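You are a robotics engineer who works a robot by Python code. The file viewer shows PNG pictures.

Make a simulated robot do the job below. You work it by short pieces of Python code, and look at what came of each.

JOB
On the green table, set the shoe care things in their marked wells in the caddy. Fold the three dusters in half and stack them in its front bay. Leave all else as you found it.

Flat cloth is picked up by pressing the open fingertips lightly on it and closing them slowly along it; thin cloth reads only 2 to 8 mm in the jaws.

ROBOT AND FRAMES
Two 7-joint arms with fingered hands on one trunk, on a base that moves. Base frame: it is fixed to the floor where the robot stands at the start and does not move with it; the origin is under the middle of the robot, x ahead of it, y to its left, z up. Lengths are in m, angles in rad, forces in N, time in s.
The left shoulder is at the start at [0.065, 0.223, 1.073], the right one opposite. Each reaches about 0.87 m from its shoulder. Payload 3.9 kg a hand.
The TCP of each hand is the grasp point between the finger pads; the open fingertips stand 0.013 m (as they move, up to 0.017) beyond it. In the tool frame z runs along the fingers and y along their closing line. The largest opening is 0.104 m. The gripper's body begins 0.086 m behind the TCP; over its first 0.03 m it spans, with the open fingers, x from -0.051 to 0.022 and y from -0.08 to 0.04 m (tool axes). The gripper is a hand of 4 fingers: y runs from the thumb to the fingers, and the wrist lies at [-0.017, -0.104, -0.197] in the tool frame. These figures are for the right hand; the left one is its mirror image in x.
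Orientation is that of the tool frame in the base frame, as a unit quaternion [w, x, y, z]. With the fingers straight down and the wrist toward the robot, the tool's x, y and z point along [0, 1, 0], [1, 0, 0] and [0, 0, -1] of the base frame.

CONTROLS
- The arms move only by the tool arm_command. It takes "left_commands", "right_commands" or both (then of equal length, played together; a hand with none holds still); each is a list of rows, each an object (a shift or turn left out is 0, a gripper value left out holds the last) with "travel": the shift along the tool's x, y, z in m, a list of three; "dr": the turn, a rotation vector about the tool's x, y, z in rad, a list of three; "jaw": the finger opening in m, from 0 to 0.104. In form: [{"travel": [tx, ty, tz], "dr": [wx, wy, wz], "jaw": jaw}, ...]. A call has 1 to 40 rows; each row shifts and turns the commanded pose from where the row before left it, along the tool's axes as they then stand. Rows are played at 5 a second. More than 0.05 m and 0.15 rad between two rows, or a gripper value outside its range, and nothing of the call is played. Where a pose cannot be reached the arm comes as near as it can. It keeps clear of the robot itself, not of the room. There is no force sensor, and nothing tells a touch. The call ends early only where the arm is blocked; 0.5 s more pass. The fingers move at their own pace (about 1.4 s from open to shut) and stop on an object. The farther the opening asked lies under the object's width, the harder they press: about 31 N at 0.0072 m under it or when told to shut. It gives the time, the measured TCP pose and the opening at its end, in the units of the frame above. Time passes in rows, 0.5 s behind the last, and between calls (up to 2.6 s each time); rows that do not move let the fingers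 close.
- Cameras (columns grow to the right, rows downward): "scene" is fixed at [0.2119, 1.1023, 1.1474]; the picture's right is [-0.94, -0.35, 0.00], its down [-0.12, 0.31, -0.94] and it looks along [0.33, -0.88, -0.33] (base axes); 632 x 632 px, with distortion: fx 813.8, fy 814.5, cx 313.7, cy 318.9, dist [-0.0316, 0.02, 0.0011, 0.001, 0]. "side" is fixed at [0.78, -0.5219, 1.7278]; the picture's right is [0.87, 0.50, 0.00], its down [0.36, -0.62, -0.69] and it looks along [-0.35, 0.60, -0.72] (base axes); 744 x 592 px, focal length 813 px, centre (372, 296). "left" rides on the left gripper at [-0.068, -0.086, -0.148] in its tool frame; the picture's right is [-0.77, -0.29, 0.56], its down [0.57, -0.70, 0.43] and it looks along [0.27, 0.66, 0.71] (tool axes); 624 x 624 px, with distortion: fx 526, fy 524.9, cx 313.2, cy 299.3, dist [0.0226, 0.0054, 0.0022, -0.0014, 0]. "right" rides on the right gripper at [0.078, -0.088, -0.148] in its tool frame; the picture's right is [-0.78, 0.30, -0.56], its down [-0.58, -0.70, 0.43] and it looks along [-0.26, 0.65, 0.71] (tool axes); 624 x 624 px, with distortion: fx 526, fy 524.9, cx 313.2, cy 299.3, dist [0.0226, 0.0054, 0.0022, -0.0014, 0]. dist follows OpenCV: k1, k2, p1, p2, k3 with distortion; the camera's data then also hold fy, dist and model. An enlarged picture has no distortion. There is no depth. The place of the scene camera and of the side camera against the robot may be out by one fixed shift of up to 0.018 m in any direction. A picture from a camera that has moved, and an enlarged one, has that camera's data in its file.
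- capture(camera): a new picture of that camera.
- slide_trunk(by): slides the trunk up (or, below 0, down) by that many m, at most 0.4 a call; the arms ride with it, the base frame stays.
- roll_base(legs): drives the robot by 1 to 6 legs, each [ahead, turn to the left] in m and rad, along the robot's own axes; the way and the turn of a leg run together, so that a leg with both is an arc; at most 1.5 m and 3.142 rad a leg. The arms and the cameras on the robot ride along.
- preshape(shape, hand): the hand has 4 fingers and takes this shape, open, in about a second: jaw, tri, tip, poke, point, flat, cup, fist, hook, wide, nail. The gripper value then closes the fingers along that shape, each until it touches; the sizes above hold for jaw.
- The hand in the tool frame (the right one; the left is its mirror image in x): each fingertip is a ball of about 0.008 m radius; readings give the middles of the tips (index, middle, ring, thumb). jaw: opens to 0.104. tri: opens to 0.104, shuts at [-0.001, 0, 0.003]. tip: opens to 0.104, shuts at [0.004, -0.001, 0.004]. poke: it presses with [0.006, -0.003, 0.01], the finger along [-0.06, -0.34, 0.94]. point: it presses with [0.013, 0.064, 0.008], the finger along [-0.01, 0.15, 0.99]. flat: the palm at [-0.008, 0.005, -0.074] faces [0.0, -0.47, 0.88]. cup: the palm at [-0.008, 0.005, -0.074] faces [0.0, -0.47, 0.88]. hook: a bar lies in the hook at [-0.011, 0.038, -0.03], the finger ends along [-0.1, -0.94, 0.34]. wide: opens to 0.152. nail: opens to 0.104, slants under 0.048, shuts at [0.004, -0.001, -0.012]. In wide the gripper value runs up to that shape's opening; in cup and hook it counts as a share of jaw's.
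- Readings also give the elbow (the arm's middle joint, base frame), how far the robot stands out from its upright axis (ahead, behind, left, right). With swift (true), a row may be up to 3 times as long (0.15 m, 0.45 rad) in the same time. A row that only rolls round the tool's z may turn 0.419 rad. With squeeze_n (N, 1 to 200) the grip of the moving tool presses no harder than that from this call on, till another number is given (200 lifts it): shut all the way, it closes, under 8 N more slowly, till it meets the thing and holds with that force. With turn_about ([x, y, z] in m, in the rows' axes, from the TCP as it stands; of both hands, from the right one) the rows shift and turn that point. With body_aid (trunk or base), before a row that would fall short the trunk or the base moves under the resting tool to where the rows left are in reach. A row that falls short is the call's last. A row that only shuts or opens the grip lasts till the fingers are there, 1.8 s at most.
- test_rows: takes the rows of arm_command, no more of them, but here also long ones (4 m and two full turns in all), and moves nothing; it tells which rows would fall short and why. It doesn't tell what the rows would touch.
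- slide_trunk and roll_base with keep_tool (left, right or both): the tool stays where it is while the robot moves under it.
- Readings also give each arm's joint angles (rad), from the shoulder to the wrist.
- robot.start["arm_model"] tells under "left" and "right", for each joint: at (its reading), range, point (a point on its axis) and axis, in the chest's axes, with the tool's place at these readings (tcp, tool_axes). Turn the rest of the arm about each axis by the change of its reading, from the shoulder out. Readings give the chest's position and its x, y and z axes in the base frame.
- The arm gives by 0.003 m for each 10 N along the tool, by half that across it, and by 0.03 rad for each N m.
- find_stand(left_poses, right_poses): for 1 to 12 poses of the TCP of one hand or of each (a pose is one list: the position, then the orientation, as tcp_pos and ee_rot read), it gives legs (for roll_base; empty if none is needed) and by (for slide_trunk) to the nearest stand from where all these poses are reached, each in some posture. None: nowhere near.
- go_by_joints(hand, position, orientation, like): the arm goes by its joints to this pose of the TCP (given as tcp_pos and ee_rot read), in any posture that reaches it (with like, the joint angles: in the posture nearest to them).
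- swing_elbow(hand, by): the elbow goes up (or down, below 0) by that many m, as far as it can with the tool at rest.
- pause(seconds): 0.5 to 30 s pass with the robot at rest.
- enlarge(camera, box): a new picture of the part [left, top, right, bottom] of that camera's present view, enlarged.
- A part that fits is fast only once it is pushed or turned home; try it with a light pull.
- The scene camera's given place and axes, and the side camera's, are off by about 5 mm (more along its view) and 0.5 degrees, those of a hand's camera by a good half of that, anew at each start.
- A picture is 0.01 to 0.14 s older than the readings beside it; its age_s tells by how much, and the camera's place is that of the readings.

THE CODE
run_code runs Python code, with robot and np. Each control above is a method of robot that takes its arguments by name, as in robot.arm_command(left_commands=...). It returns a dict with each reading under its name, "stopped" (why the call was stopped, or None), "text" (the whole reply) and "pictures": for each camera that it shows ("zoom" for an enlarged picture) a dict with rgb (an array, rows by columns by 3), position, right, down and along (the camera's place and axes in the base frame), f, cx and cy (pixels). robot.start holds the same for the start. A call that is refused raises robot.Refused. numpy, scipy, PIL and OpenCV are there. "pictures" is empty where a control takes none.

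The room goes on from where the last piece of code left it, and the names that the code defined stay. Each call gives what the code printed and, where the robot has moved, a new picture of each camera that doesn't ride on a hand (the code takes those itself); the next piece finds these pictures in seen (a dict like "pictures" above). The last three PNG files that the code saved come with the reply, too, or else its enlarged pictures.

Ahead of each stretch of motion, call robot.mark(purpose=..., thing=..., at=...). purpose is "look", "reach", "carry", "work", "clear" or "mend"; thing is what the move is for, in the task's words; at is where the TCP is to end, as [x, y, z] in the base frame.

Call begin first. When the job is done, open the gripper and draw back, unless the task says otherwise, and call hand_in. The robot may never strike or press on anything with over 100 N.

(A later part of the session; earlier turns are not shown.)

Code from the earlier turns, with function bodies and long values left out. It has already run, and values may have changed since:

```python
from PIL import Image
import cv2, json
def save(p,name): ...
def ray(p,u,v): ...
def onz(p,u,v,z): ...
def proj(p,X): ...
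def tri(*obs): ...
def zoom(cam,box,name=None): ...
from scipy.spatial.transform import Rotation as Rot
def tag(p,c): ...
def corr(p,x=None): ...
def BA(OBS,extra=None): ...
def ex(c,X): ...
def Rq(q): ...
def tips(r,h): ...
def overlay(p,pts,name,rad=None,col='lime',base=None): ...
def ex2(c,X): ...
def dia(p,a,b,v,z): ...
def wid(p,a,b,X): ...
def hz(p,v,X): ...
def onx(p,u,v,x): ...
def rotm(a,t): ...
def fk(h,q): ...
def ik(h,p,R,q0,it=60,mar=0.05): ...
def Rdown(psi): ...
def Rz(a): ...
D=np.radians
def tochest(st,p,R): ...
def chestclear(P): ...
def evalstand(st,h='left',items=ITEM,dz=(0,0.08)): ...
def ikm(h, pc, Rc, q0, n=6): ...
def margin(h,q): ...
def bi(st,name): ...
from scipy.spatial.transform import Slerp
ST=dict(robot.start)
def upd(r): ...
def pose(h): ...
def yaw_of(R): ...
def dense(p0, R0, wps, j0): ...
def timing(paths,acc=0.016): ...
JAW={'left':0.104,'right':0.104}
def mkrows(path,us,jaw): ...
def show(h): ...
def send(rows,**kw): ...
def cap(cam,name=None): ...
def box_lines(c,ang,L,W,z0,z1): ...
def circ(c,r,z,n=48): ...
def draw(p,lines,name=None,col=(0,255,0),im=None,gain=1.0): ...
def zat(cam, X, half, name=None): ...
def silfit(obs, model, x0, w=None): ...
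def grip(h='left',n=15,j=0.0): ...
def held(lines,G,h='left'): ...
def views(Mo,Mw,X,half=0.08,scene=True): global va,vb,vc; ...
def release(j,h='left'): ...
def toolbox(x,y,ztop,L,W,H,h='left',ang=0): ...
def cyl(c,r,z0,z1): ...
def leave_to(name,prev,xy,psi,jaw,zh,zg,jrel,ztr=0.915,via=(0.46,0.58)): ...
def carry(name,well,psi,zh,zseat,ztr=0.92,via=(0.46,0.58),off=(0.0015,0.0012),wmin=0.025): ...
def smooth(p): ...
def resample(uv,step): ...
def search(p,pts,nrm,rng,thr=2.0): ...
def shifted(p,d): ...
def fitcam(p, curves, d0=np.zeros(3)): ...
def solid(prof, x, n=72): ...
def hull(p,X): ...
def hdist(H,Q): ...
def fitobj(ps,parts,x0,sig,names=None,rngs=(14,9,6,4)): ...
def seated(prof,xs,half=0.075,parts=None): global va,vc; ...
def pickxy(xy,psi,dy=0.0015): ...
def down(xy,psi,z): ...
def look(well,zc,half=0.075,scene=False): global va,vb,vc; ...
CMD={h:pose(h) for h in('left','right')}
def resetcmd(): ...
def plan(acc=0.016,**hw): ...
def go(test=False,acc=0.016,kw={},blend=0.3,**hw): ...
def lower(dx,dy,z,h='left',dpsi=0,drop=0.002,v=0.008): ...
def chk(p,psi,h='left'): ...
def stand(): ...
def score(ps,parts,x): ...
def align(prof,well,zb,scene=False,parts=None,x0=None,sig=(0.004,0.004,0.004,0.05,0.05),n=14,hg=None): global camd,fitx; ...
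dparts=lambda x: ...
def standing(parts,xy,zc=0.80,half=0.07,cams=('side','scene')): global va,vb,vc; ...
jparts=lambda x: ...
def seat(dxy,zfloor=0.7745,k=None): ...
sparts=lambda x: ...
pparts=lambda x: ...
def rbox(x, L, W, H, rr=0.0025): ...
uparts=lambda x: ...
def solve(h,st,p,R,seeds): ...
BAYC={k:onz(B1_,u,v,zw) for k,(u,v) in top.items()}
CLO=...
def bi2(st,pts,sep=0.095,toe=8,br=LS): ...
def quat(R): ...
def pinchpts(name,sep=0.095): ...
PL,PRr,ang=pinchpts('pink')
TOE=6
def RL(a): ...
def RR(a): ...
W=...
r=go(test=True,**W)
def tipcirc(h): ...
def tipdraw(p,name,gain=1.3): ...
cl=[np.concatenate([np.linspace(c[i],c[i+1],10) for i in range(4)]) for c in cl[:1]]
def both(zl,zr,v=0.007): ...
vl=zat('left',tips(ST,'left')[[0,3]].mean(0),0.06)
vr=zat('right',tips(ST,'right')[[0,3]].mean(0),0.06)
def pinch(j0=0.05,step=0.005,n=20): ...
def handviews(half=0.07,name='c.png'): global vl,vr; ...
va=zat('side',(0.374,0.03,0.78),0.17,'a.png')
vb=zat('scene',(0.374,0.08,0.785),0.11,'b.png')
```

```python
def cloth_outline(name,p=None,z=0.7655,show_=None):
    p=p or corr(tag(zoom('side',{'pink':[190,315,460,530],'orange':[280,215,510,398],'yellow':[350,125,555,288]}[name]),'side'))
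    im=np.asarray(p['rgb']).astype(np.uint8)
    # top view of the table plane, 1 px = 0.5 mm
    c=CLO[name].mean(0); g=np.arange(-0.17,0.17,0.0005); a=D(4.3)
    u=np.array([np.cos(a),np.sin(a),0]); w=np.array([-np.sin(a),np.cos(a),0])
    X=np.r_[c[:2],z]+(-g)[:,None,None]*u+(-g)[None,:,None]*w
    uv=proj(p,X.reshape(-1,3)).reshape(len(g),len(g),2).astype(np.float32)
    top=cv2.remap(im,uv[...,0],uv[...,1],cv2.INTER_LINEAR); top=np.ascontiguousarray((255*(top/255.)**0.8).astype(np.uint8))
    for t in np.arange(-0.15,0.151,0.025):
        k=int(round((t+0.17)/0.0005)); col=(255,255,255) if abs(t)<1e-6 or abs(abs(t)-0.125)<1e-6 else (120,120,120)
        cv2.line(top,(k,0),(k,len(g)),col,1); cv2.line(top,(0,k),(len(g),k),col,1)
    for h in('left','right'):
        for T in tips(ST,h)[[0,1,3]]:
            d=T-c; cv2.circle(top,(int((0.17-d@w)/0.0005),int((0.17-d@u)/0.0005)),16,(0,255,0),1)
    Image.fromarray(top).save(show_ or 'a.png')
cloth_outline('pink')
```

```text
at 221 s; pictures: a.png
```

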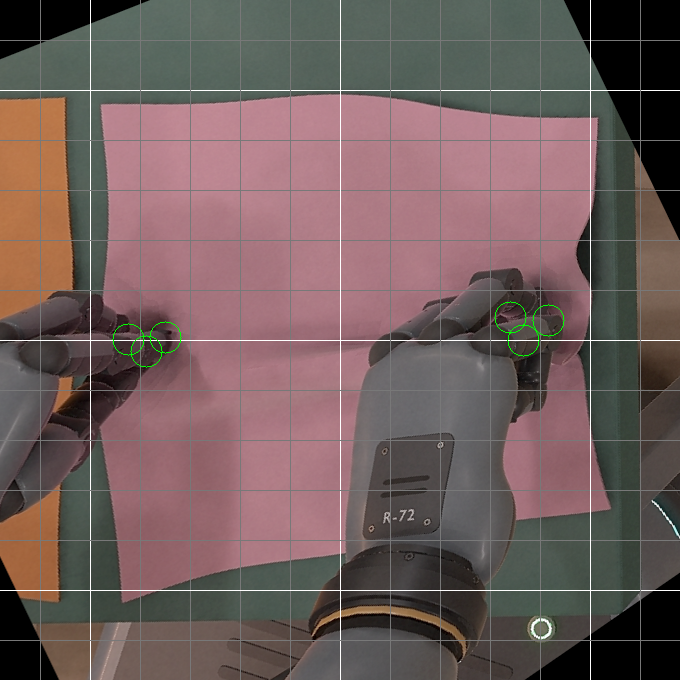

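```python
def tilt(R,a): return R@Rot.from_rotvec([-a,0,0]).as_matrix()   # a>0: tool z leans toward the fingers' side, the thumb goes down
print(tilt(Rdown(0),0.02)[:,2],tilt(Rdown(0),0.02)@np.array([0,-0.033,0]))
u4=np.array([np.cos(D(4.3)),np.sin(D(4.3)),0]); w4=np.array([-np.sin(D(4.3)),np.cos(D(4.3)),0])
P2=PL-0.0065*u4-0.004*w4
robot.mark(purpose='mend',thing='pink duster (left pinch slid; pinch again)',at=[P2[0],P2[1],0.775])
go(blend=0,left=[dict(p=np.r_[CMD['left'][0][:2],0.787],v=0.012)])
pl=plan(left=[dict(p=(P2[0],P2[1],0.787),R=tilt(RL(ang),0.02))]); rows=pl['left'][0]; rows[0]['jaw']=0.05
send({'left':rows+[{},{}]}); CMD['left']=(pl['left'][1][-1],pl['left'][2][-1].as_matrix()); t0=np.array(ST['left_fingertips'])
go(blend=0,left=[dict(p=(P2[0],P2[1],0.7738),v=0.006)]); print(t0.tolist(),ST['left_fingertips'])
```

```text
[ 0.02    0.     -0.9998] [-0.033   0.     -0.0007]
rows 2
left tcp [0.3672 0.1244 0.787 ] yaw -1.62 z-axis [ 0.0014 -0.0014 -1.    ] w 0.0 q [ 0.6   0.18 -1.1   1.42 -0.04 -1.4   1.45]
left tcp [0.3609 0.1197 0.7866] yaw -1.46 z-axis [ 0.017   0.0026 -0.9999] w 0.0476 q [ 0.6   0.17 -1.11  1.41 -0.06 -1.41  1.46]
rows 3
left tcp [0.3613 0.1198 0.7768] yaw -1.46 z-axis [ 0.017  -0.0002 -0.9999] w 0.0482 q [ 0.6   0.17 -1.13  1.38 -0.05 -1.38  1.49]
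[[-0.0106, 0.0317, 0.0047], [0.0104, 0.0329, 0.0035], [0.0308, -0.0069, -0.0551], [0.0003, -0.0337, 0.0028]] [[-0.0106, 0.0317, 0.0047], [0.0104, 0.0329, 0.0035], [0.0298, -0.0068, -0.0547], [0.0003, -0.0337, 0.0028]]
at 225 s; pictures: scene, side
```

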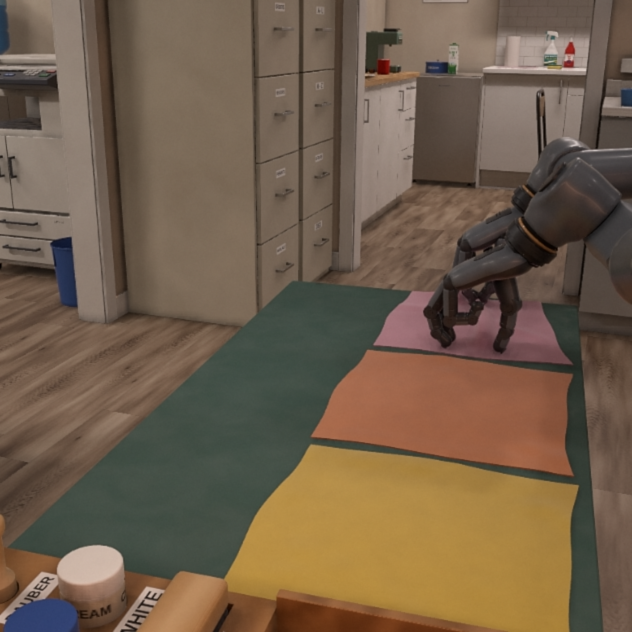

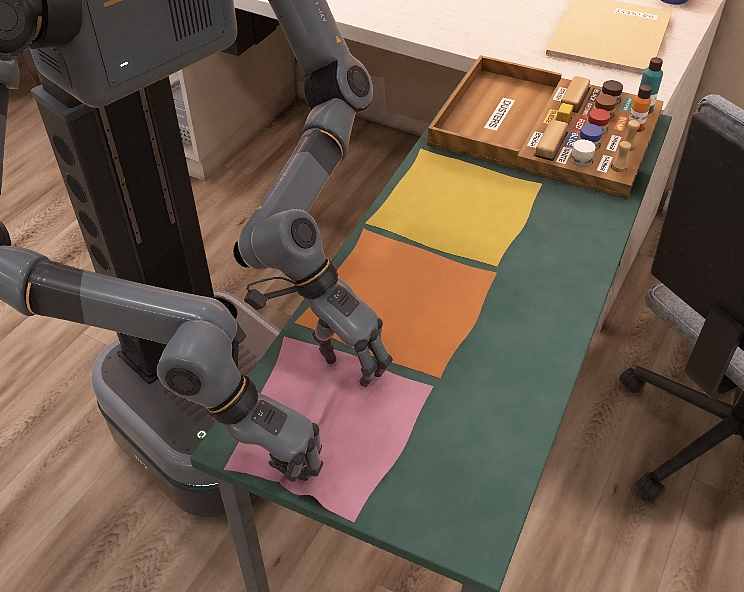

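```python
robot.mark(purpose='work',thing='pink duster (pinch its middle line)',at=[P2[0],P2[1],0.775])
rows=[{'jaw':float(j)} for j in (0.045,0.04,0.035,0.03)]
upd(robot.arm_command(left_commands=rows,squeeze_n=20)); JAW['left']=0.03; show('left'); print(ST['left_fingertips'])
cloth_outline('pink'); vb=zat('scene',(0.364,0.1,0.785),0.08,'b.png'); handviews()
```

```text
left tcp [0.3619 0.1194 0.7761] yaw -1.46 z-axis [ 0.0212 -0.0017 -0.9998] w 0.0222 q [ 0.6   0.17 -1.14  1.38 -0.06 -1.38  1.49]
[[-0.0083, 0.0181, 0.0029], [0.011, 0.0162, 0.002], [0.0309, -0.0072, -0.0588], [-0.0006, -0.0091, -0.0001]]
at 227 s; pictures: scene, side, a.png, b.png, c.png
```

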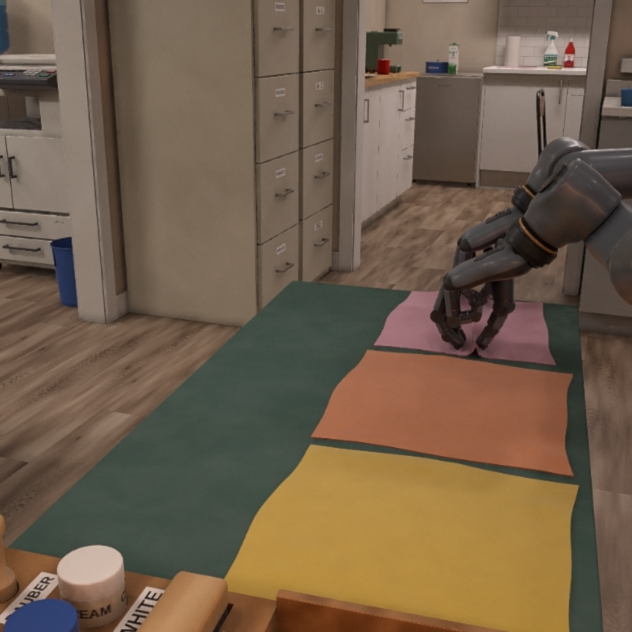

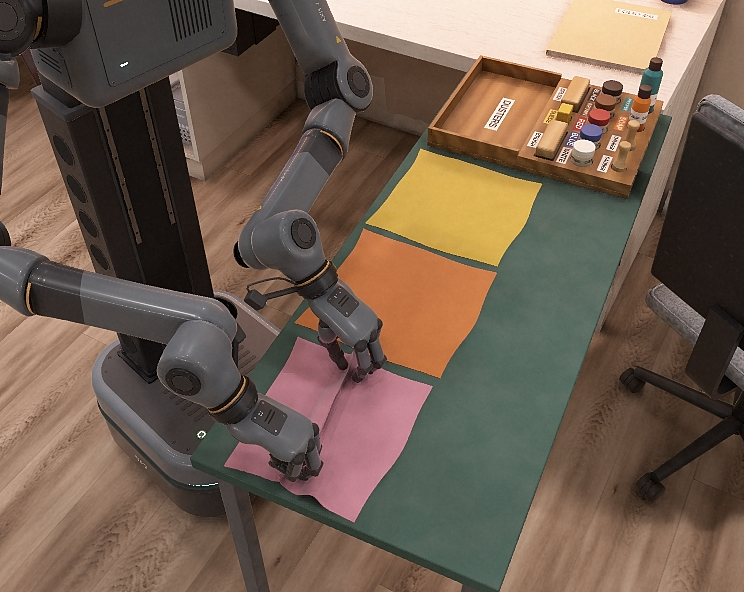

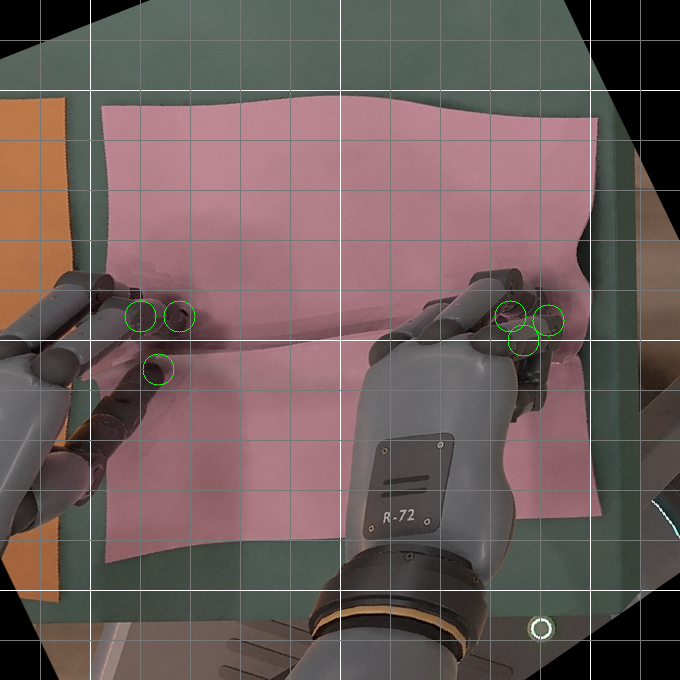

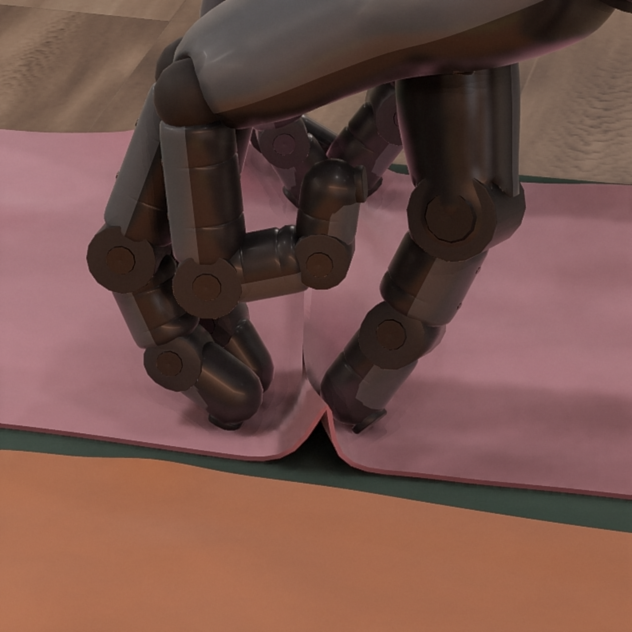

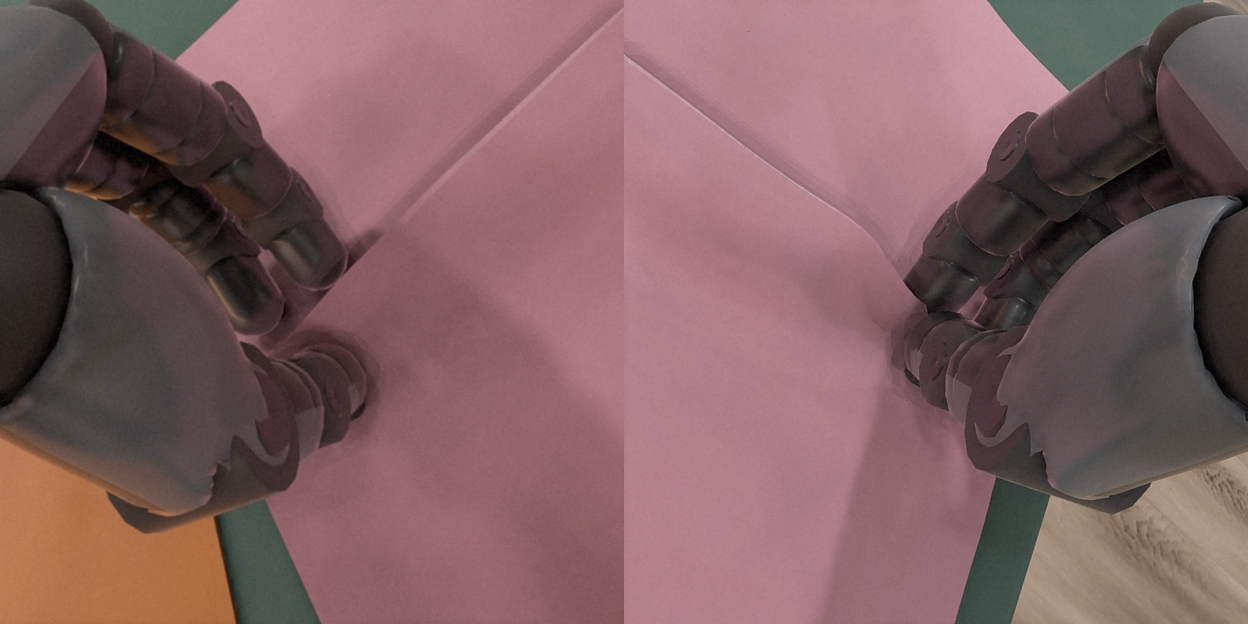

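```python
rows=[{'jaw':float(j)} for j in (0.022,0.014,0.007,0.0)]
upd(robot.arm_command(left_commands=rows,squeeze_n=20)); JAW['left']=0.0; show('left'); print(ST['left_fingertips'])
if ST['left_gripper_width']>0.001:
    pl_,pr_=CMD['left'][0],CMD['right'][0]
    robot.mark(purpose='work',thing='pink duster (lift by its middle so it folds in half)',at=[pr_[0],pr_[1],0.93])
    go(left=[dict(p=pl_+[0,0,0.055],v=0.014)],right=[dict(p=pr_+[0,0,0.056],v=0.014)],acc=0.008)
    print(ST['left_fingertips'],ST['right_fingertips'])
va=zat('side',(0.374,0.03,0.80),0.19,'a.png'); vb=zat('scene',(0.364,0.1,0.80),0.13,'b.png'); handviews(0.08)
```

```text
left tcp [0.3616 0.1193 0.776 ] yaw -1.46 z-axis [ 0.0212 -0.0017 -0.9998] w 0.0114 q [ 0.6   0.17 -1.14  1.38 -0.06 -1.38  1.49]
[[-0.0079, 0.0124, 0.0034], [0.0107, 0.0095, 0.001], [0.0299, -0.0075, -0.0621], [-0.0021, 0.0001, -0.0017]]
rows 6
left tcp [0.3605 0.1199 0.8281] yaw -1.46 z-axis [ 0.0156  0.0012 -0.9999] w 0.006 q [ 0.61  0.18 -1.07  1.52 -0.03 -1.51  1.42]
right tcp [ 0.3812 -0.0653  0.8282] yaw 10.14 z-axis [ 0.0028  0.0002 -1.    ] w 0.0056 q [ 0.36  0.78 -0.56  1.7   0.72 -0.94  0.21]
[[-0.0084, 0.0136, 0.0039], [0.0107, 0.0076, 0.0013], [0.03, -0.0046, -0.0642], [-0.002, -0.0002, -0.0009]] [[0.008, 0.0118, 0.0032], [-0.0105, 0.0083, 0.0028], [-0.0303, -0.005, -0.0635], [0.0029, -0.0007, -0.0004]]
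at 231 s; pictures: scene, side, a.png, b.png, c.png
```

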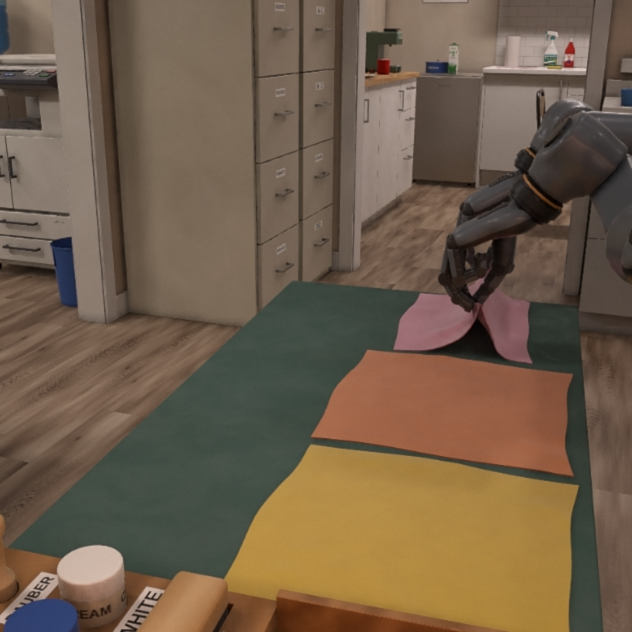

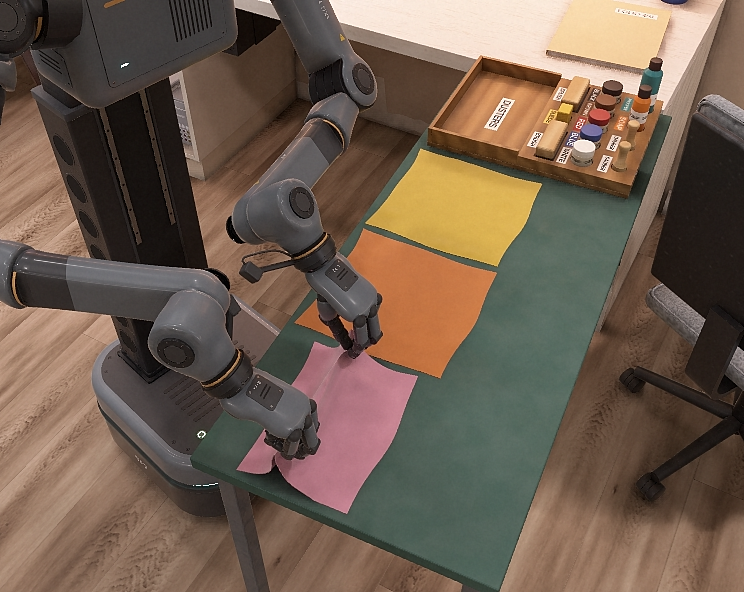

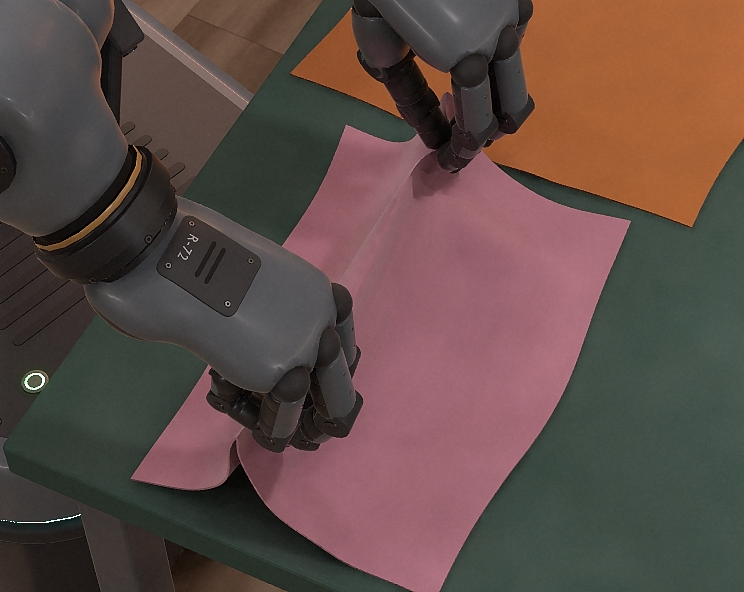

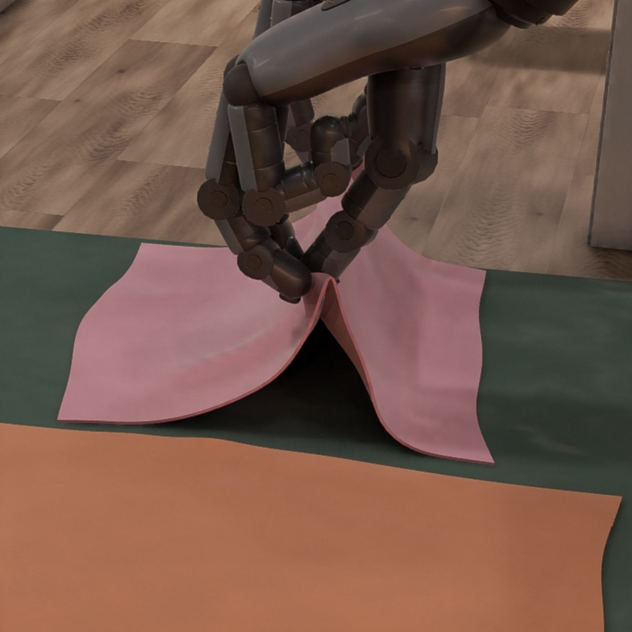

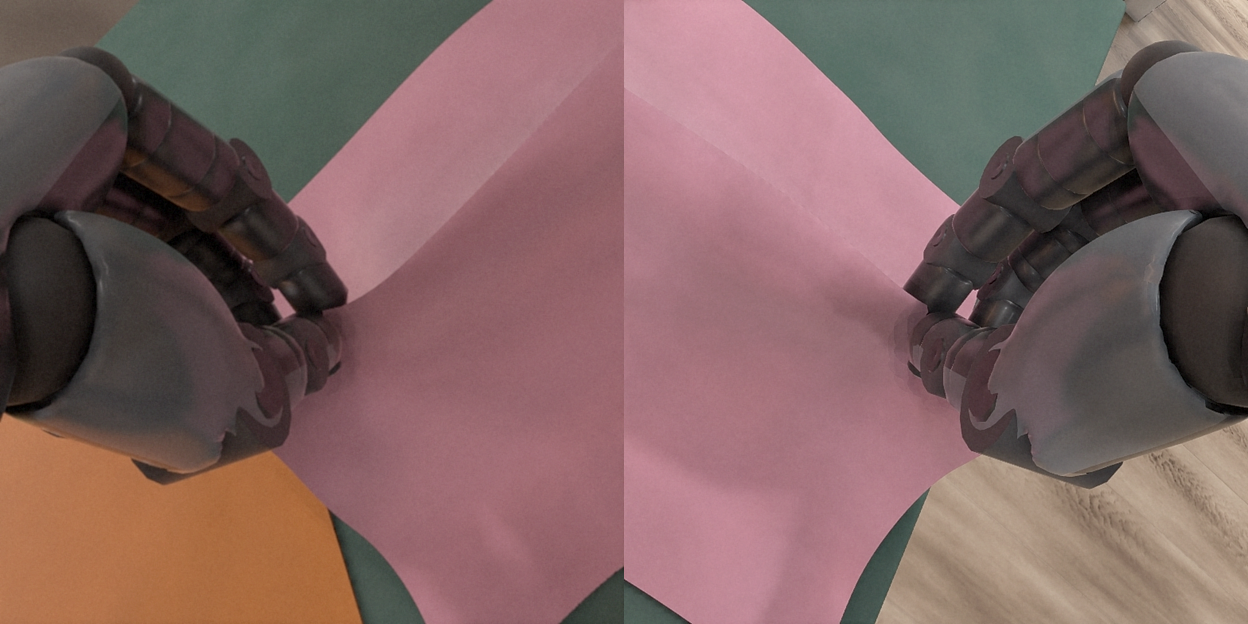

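```python
pl_,pr_=CMD['left'][0],CMD['right'][0]
go(left=[dict(p=np.r_[pl_[:2],0.94],v=0.022)],right=[dict(p=np.r_[pr_[:2],0.94],v=0.022)],acc=0.008)
print(ST['left_fingertips'],ST['right_fingertips'])
va=zat('side',(0.374,0.03,0.87),0.19,'a.png'); vb=zat('scene',(0.364,0.1,0.87),0.11,'b.png')
```

```text
rows 8
left tcp [0.3604 0.1201 0.9393] yaw -1.46 z-axis [ 0.0156  0.0012 -0.9999] w 0.006 q [ 0.76  0.22 -0.99  1.73  0.12 -1.76  1.37]
right tcp [ 0.3815 -0.0655  0.9398] yaw 10.14 z-axis [ 0.0056  0.0005 -1.    ] w 0.0056 q [ 0.44  0.89 -0.45  1.88  0.85 -1.17  0.27]
[[-0.0084, 0.0136, 0.0039], [0.0107, 0.0076, 0.0013], [0.03, -0.0046, -0.0642], [-0.002, -0.0002, -0.0009]] [[0.008, 0.0118, 0.0032], [-0.0105, 0.0083, 0.0028], [-0.0303, -0.005, -0.0635], [0.0029, -0.0007, -0.0004]]
at 233 s; pictures: scene, side, a.png, b.png
```

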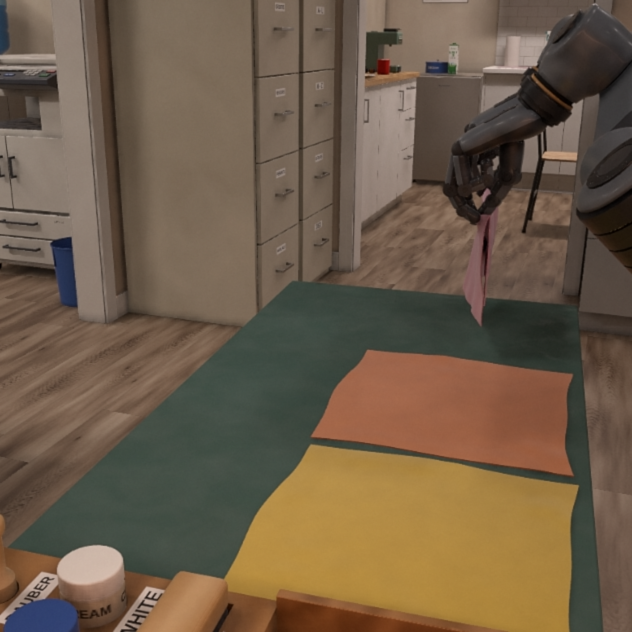

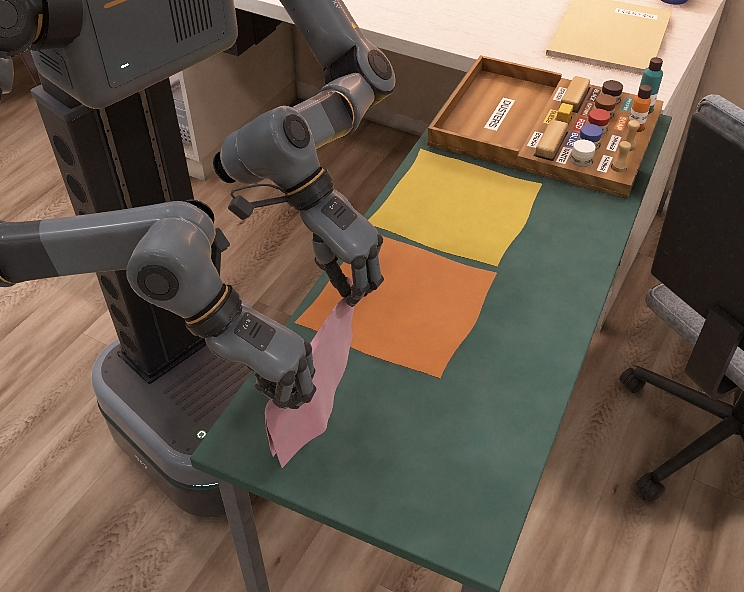

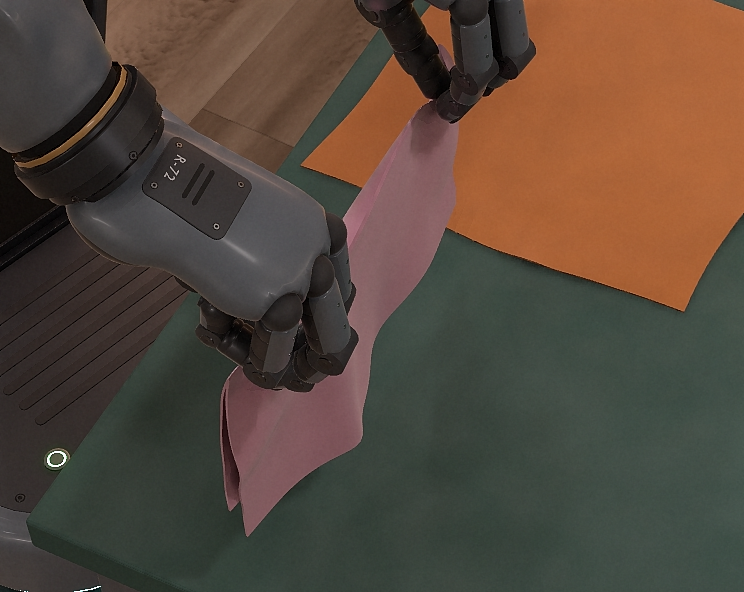

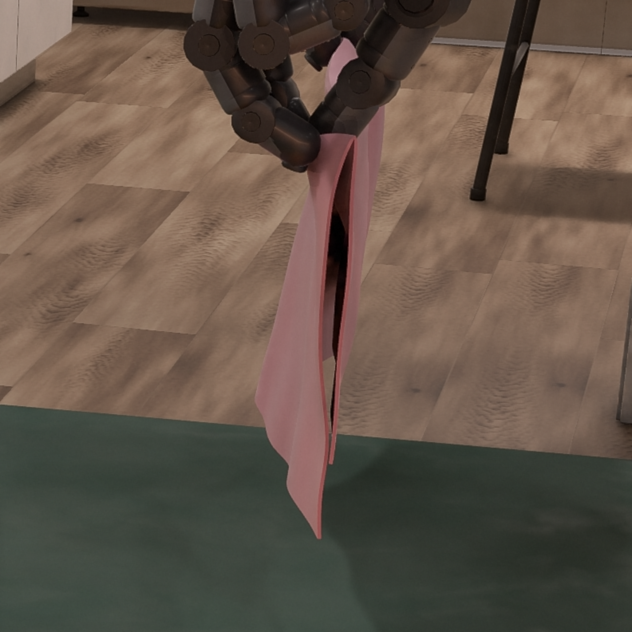

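```python
A,B=corr(va),corr(vb)
def onplane(p,u,v,X0,n):
    o,d=ray(p,u,v); return o+d*np.dot(np.array(X0)-o,n)/np.dot(d,n)
pl_,pr_=pose('left')[0],pose('right')[0]
print('left edge',[onplane(B,u,v,pl_+0.026*w4,w4) for u,v in ((320,539),(332,463),(352,136))])
print('right edge',[onplane(A,u,v,pr_-0.03*w4,w4) for u,v in ((247,537),(229,511),(232,372))], tri((A,247,537),(B,255,400)),tri((A,229,511),(B,325,358)))
print('left far corner',tri((A,455,213),(B,320,539)))
UB=np.array([np.cos(D(5.5)),np.sin(D(5.5)),0]); WBv=np.array([-np.sin(D(5.5)),np.cos(D(5.5)),0])
BN=0.5*(BAYC['in_near_right']+BAYC['in_near_left']); BN[2]=0; ZF=0.7695
def bay(s,t,z): return BN+s*UB+t*WBv+[0,0,z]
print(BN,bay(0.175,0,0))
# arms as they would ride with the base, then on to the bay
def ride(p,R,s0,s1):
    Q=Rz(s1[2]-s0[2]); return Q@(p-[s0[0],s0[1],0])+[s1[0],s1[1],0],Q@R
for s1 in [(-0.10,0.335,D(30),1.2227),(-0.09,0.35,D(30),1.2227),(-0.09,0.35,D(35),1.2227)]:
    print(np.round(s1,2))
    for h,sg in (('left',1),('right',-1)):
        p0,R0_=ride(*pose(h),stand(),s1); q=np.array(ST[h+'_joint angles']); R1_=Rdown(D(5.5-sg*6)); out=[]
        sl=Slerp([0,1],Rot.from_matrix([R0_,R1_])); p1=bay(0.02,sg*0.093,0.94)
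        for p,R in [(p0+(p1-p0)*t,sl(t).as_matrix()) for t in np.linspace(0,1,6)]+[(bay(0.03,sg*0.093,0.865),R1_),(bay(0.11,sg*0.093,0.79),R1_),(bay(0.135,sg*0.093,0.83),R1_)]:
            q,e=ikm(h,*tochest(s1,p,R),q); out.append(round(min(margin(h,q),10*chestclear(fk(h,q)[2])),2) if e<1e-3 else -1)
        print('  ',h,p0,[float(o) for o in out],q.round(2))
```

```text
left edge [array([0.3496, 0.1454, 0.8039]), array([0.3476, 0.1452, 0.8315]), array([0.3497, 0.1454, 0.9437])]
right edge [array([ 0.3789, -0.0958,  0.8204]), array([ 0.3706, -0.0964,  0.838 ]), array([ 0.386 , -0.0952,  0.9605])] (array([ 0.3911, -0.0791,  0.7906]), [0.0241, 0.0241]) (array([ 0.3729, -0.081 ,  0.8083]), [0.0149, 0.0149])
left far corner (array([0.3507, 0.1465, 0.8039]), [0.0013, 0.0013])
[0.1901 0.8424 0.    ] [0.3643 0.8591 0.    ]
[-0.1   0.34  0.52  1.22]
   left [0.4036 0.5623 0.9393] [0.26, 0.41, 0.39, 0.36, 0.43, 0.62, 0.74, 0.74, 0.73] [ 0.64  0.96 -0.76  1.35  1.3  -0.77 -0.23]
   right [0.5469 0.4425 0.9398] [0.63, 0.52, 0.51, 0.34, 0.21, 0.2, 0.38, 0.33, 0.41] [ 1.26  0.   -1.6   1.07  0.68 -1.34  1.9 ]
[-0.09  0.35  0.52  1.22]
   left [0.4136 0.5773 0.9393] [0.26, 0.41, 0.37, 0.33, 0.38, 0.54, 0.66, 0.8, 0.8] [ 0.59  1.   -0.75  1.45  1.25 -0.76 -0.15]
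   right [0.5569 0.4575 0.9398] [0.63, 0.5, 0.49, 0.32, 0.18, 0.15, 0.36, 0.39, 0.46] [ 1.24  0.06 -1.6   1.19  0.65 -1.39  1.94]
[-0.09  0.35  0.61  1.22]
   left [0.3919 0.6203 0.9393] [0.26, 0.42, 0.43, 0.4, 0.45, 0.6, 0.72, 0.74, 0.74] [ 0.71  0.88 -0.83  1.36  1.24 -0.78 -0.19]
   right [0.5451 0.5135 0.9398] [0.63, 0.51, 0.49, 0.32, 0.15, 0.16, 0.37, 0.53, 0.61] [ 1.29  0.2  -1.67  1.33  0.72 -1.39  2.05]
at 233 s; pictures: none, as the robot has not moved
```

```python
def roll(legs):
    s0=stand(); m0={h:pose(h) for h in CMD}
    r=upd(robot.roll_base(legs=legs)); s1=stand(); print(np.round(s1,4),np.degrees(s1[2]))
    for h in CMD:
        p,R=ride(*CMD[h],s0,s1); pm,Rm=pose(h); e=Rot.from_matrix(Rm@R.T).as_rotvec()
        CMD[h]=(p+0.7*(pm-p),Rot.from_rotvec(0.5*e).as_matrix()@R)
    return r
def pair():
    (pl_,Rl),(pr_,Rr)=CMD['left'],CMD['right']; m=0.5*(pl_+pr_); d=pl_-pr_; a=np.arctan2(d[1],d[0])-np.pi/2
    Q=Rz(-a); return m,a,{'left':(Q@(pl_-m),Q@Rl),'right':(Q@(pr_-m),Q@Rr)}
def pairpath(wps,rel=None,nsub=8):
    # wps: middle point, heading of the pair; both hands keep their places in the pair
    m,a,rel0=pair(); rel=rel or rel0; out={'left':[],'right':[]}; pm,pa=m,a
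    for w in wps:
        n=nsub if abs(w.get('a',pa)-pa)>0.1 else 1
        for t in np.linspace(0,1,n+1)[1:]:
            c=pm+(np.array(w['p'])-pm)*t; an=pa+(w.get('a',pa)-pa)*t
            for h in out:
                d=dict(p=c+Rz(an)@rel[h][0]+np.array(w.get('d'+h[0],(0,0,0))),R=Rz(an)@rel[h][1],b=w.get('b',0.02),v=w.get('v',0.035))
                if 'j' in w: d['j']=w['j']
                out[h].append(d)
        pm,pa=np.array(w['p']),w.get('a',pa)
    return out
robot.mark(purpose='carry',thing='pink duster',at=bay(0.11,0,0.79).tolist())
roll([[0.01,0.55],[0.06,0.23]])
print(pair())
W=pairpath([dict(p=bay(0.012,0.002,0.962),a=D(5.5))])
r=go(test=True,**W)
```

```text
[-0.096   0.3294  0.5402  1.2214] 30.950982429939568
(array([0.4764, 0.5062, 0.939 ]), np.float64(0.8874440584135623), {'left': (array([ 0.    ,  0.0931, -0.0001]), array([[ 0.1358,  0.9906,  0.0171],
       [ 0.9907, -0.1358, -0.0006],
       [ 0.0018,  0.017 , -0.9999]])), 'right': (array([ 0.    , -0.0931,  0.0001]), array([[-0.0723,  0.9974,  0.0034],
       [ 0.9974,  0.0723,  0.0009],
       [ 0.0007,  0.0035, -1.    ]]))})
rows 15
every row is in reach
left fingertips at the last pose, as now bent (base frame): [[0.205, 0.929, 0.958], [0.2, 0.948, 0.96], [0.187, 0.968, 1.026], [0.192, 0.935, 0.963]]
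right fingertips at the last pose, as now bent (base frame): [[0.219, 0.76, 0.959], [0.219, 0.741, 0.961], [0.209, 0.719, 1.027], [0.208, 0.751, 0.963]]
at 236 s; pictures: scene, side
```

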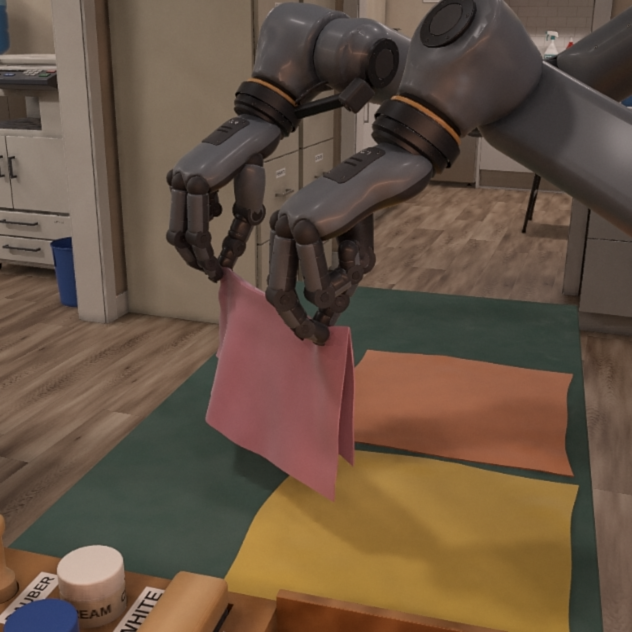

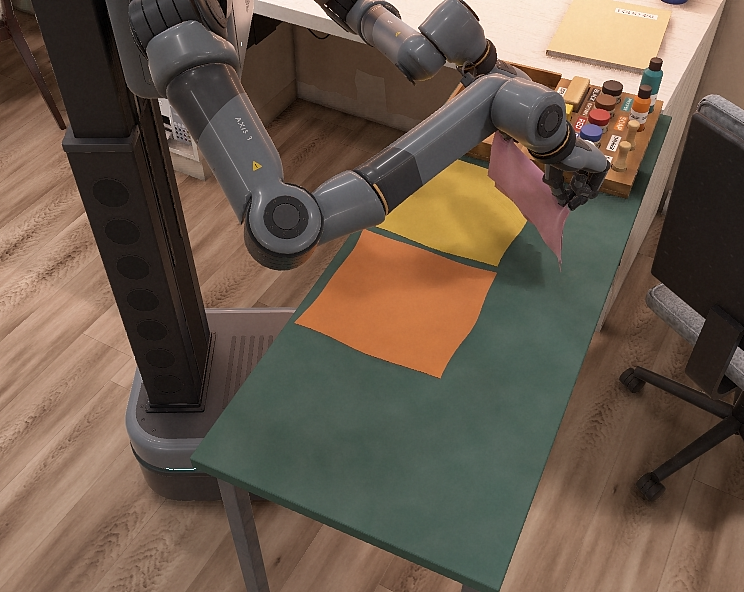

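```python
m,a,REL=pair()
W=pairpath([dict(p=m+(bay(0.03,0.004,0.965)-m)*[0.25,0.25,1],a=a+(D(5.5)-a)*0.25),dict(p=bay(0.032,0.004,0.965),a=D(5.5),b=0.015),dict(p=bay(0.03,0.004,0.925),v=0.015)])
go(acc=0.008,**W)
def bayviews(z=0.83):
    global va,vl,vr
    va=zat('side',bay(0.07,0,z),0.17,'a.png'); vl=cap('left'); vr=cap('right')
    Image.fromarray(np.hstack([draw(vl,[],gain=1.2),draw(vr,[],gain=1.2)])).save('c.png')
bayviews(); vb=tag(zoom('scene',[250,282,600,632],'b.png'),'scene')
```

```text
rows 19
left tcp [0.2097 0.941  0.9248] yaw -2.27 z-axis [ 0.0128  0.0012 -0.9999] w 0.0058 q [ 0.22  1.09 -0.18  1.79  1.28 -1.08 -0.26]
right tcp [0.2266 0.7541 0.9256] yaw 10.14 z-axis [ 0.0069  0.002  -1.    ] w 0.0056 q [ 1.29 -0.01 -1.42  1.41  0.65 -1.76  2.01]
at 244 s; pictures: scene, side, a.png, c.png, b.png
```

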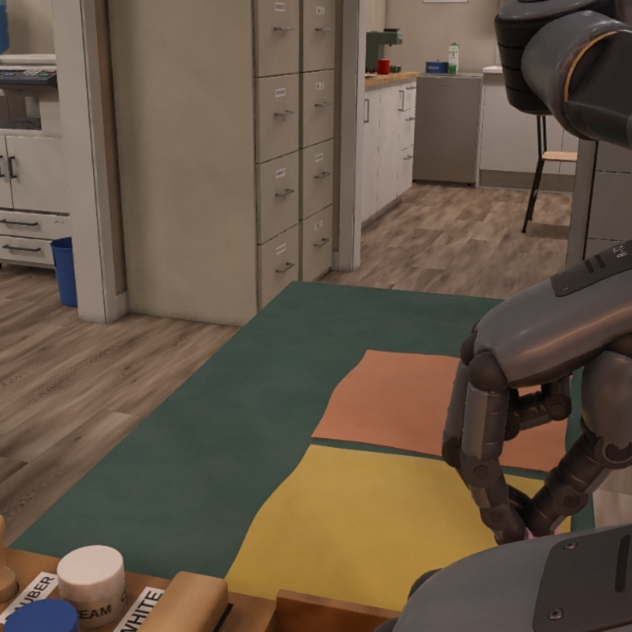

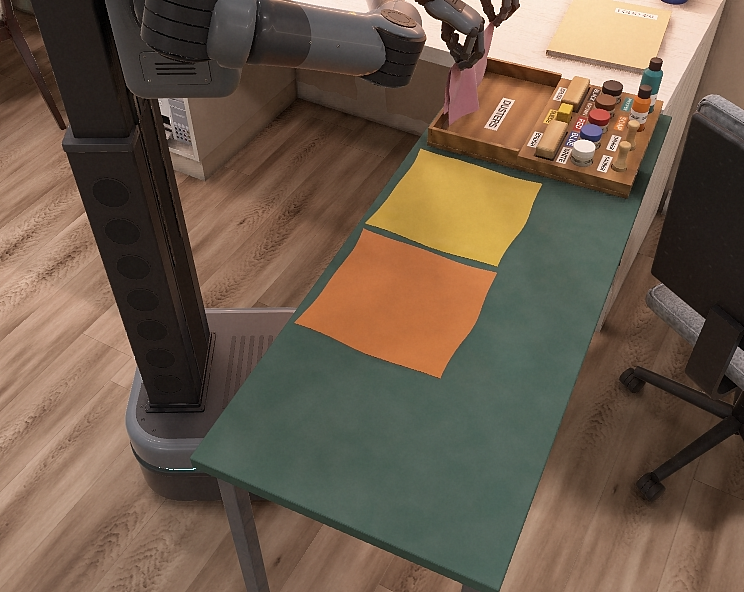

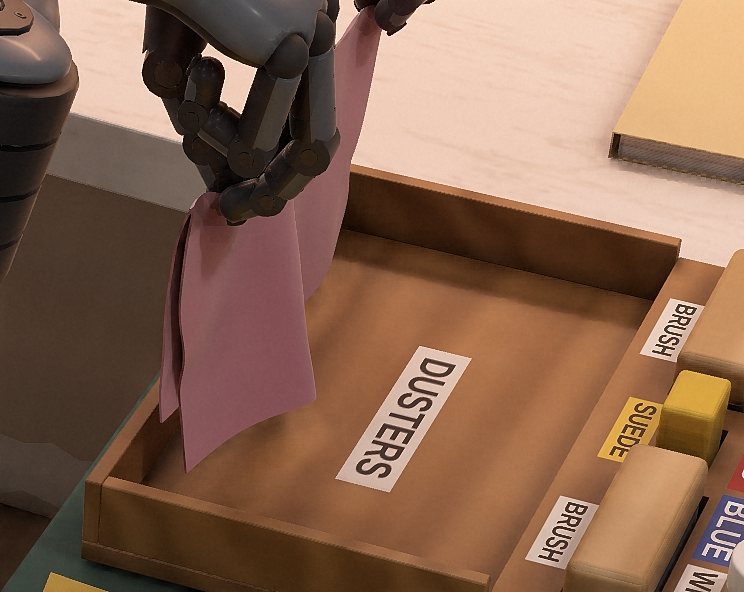

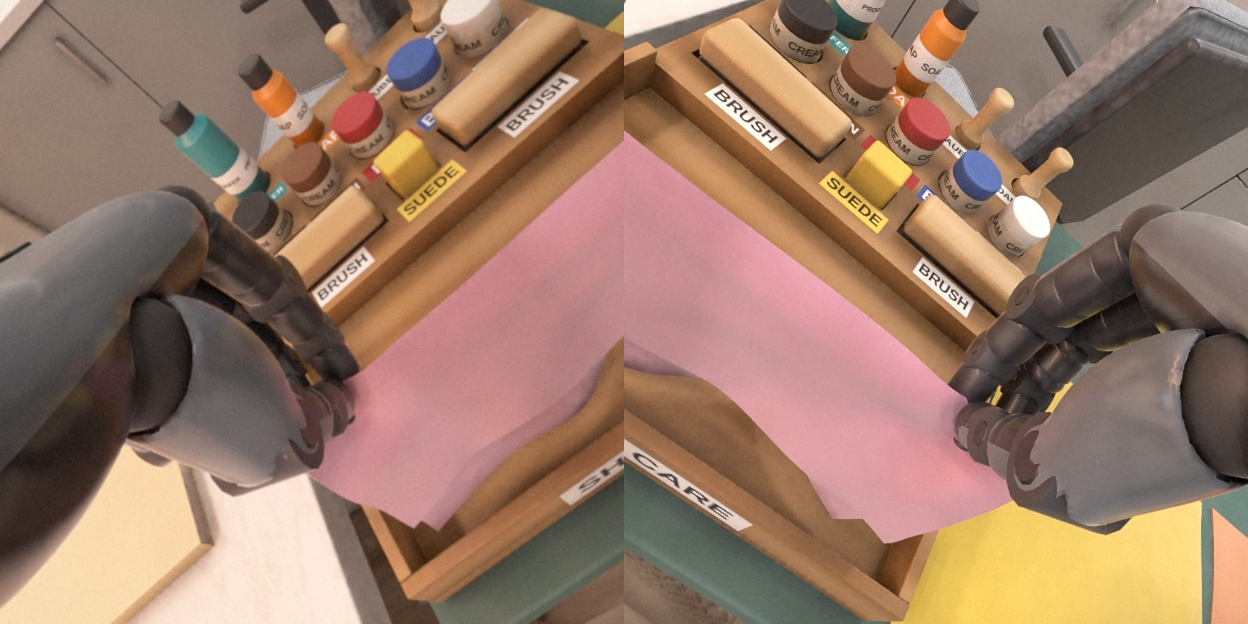

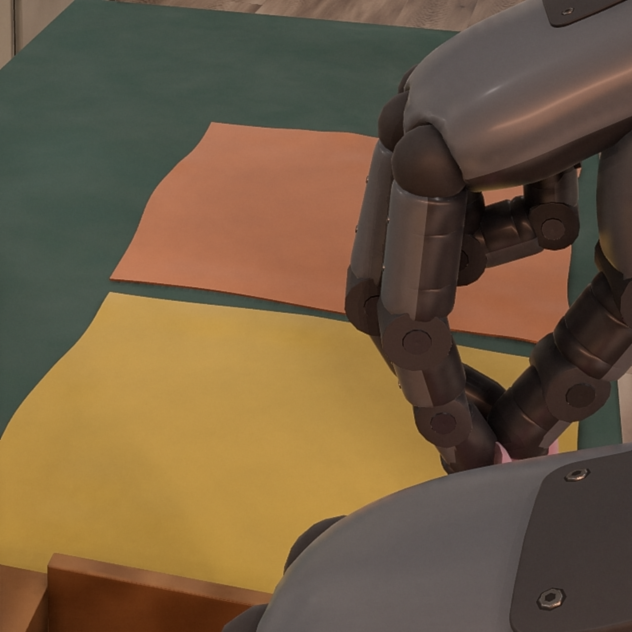

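```python
def tobay(X): X=np.array(X); return np.round([np.dot(X-BN,UB),np.dot(X-BN,WBv),X[2]],4)
A=corr(va); VL=corr(vl); VR=corr(vr)
for nm,o in (('R long',[(A,187,473),(VR,211,519)]),('R short',[(A,162,423),(VR,263,543)])):
    X,e=tri(*o); print(nm,tobay(X),e)
for nm,(u,v),z in (('L long',(438,531),0.9248-0.1354),('L short',(414,528),0.9248-0.108)): print(nm,tobay(onz(VL,u,v,z)))
print('bulge',tobay(onz(A,316,400,0.795)),'tcp',tobay(pose('left')[0]),tobay(pose('right')[0]))
```

```text
R long [ 0.0218 -0.1052  0.7868] [0.0012, 0.0012]
R short [ 0.0144 -0.1226  0.8218] [0.0011, 0.0011]
L long [0.0185 0.1238 0.7894]
L short [0.0174 0.1255 0.8168]
bulge [ 0.0597 -0.0377  0.795 ] tcp [0.029  0.0963 0.9248] [ 0.0279 -0.0913  0.9256]
at 244 s; pictures: none, as the robot has not moved
```

```python
robot.mark(purpose='work',thing='pink duster (lay it in the bay with its edges even)',at=bay(0.11,0,0.79).tolist())
W=pairpath([dict(p=bay(0.03,0.002,0.907),v=0.012,b=0.01),dict(p=bay(0.07,0.002,0.897),v=0.014),dict(p=bay(0.10,0.002,0.879),v=0.014)])
go(acc=0.008,**W); bayviews()
```

```text
rows 8
left tcp [0.2803 0.9464 0.879 ] yaw -2.27 z-axis [ 0.0184  0.001  -0.9998] w 0.0058 q [ 0.44  0.91 -0.37  1.52  1.18 -1.02 -0.31]
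right tcp [0.2972 0.76   0.8792] yaw 10.14 z-axis [ 0.0069  0.002  -1.    ] w 0.0056 q [ 1.26  0.03 -1.48  1.24  0.63 -1.55  1.93]
at 246 s; pictures: scene, side, a.png, c.png
```

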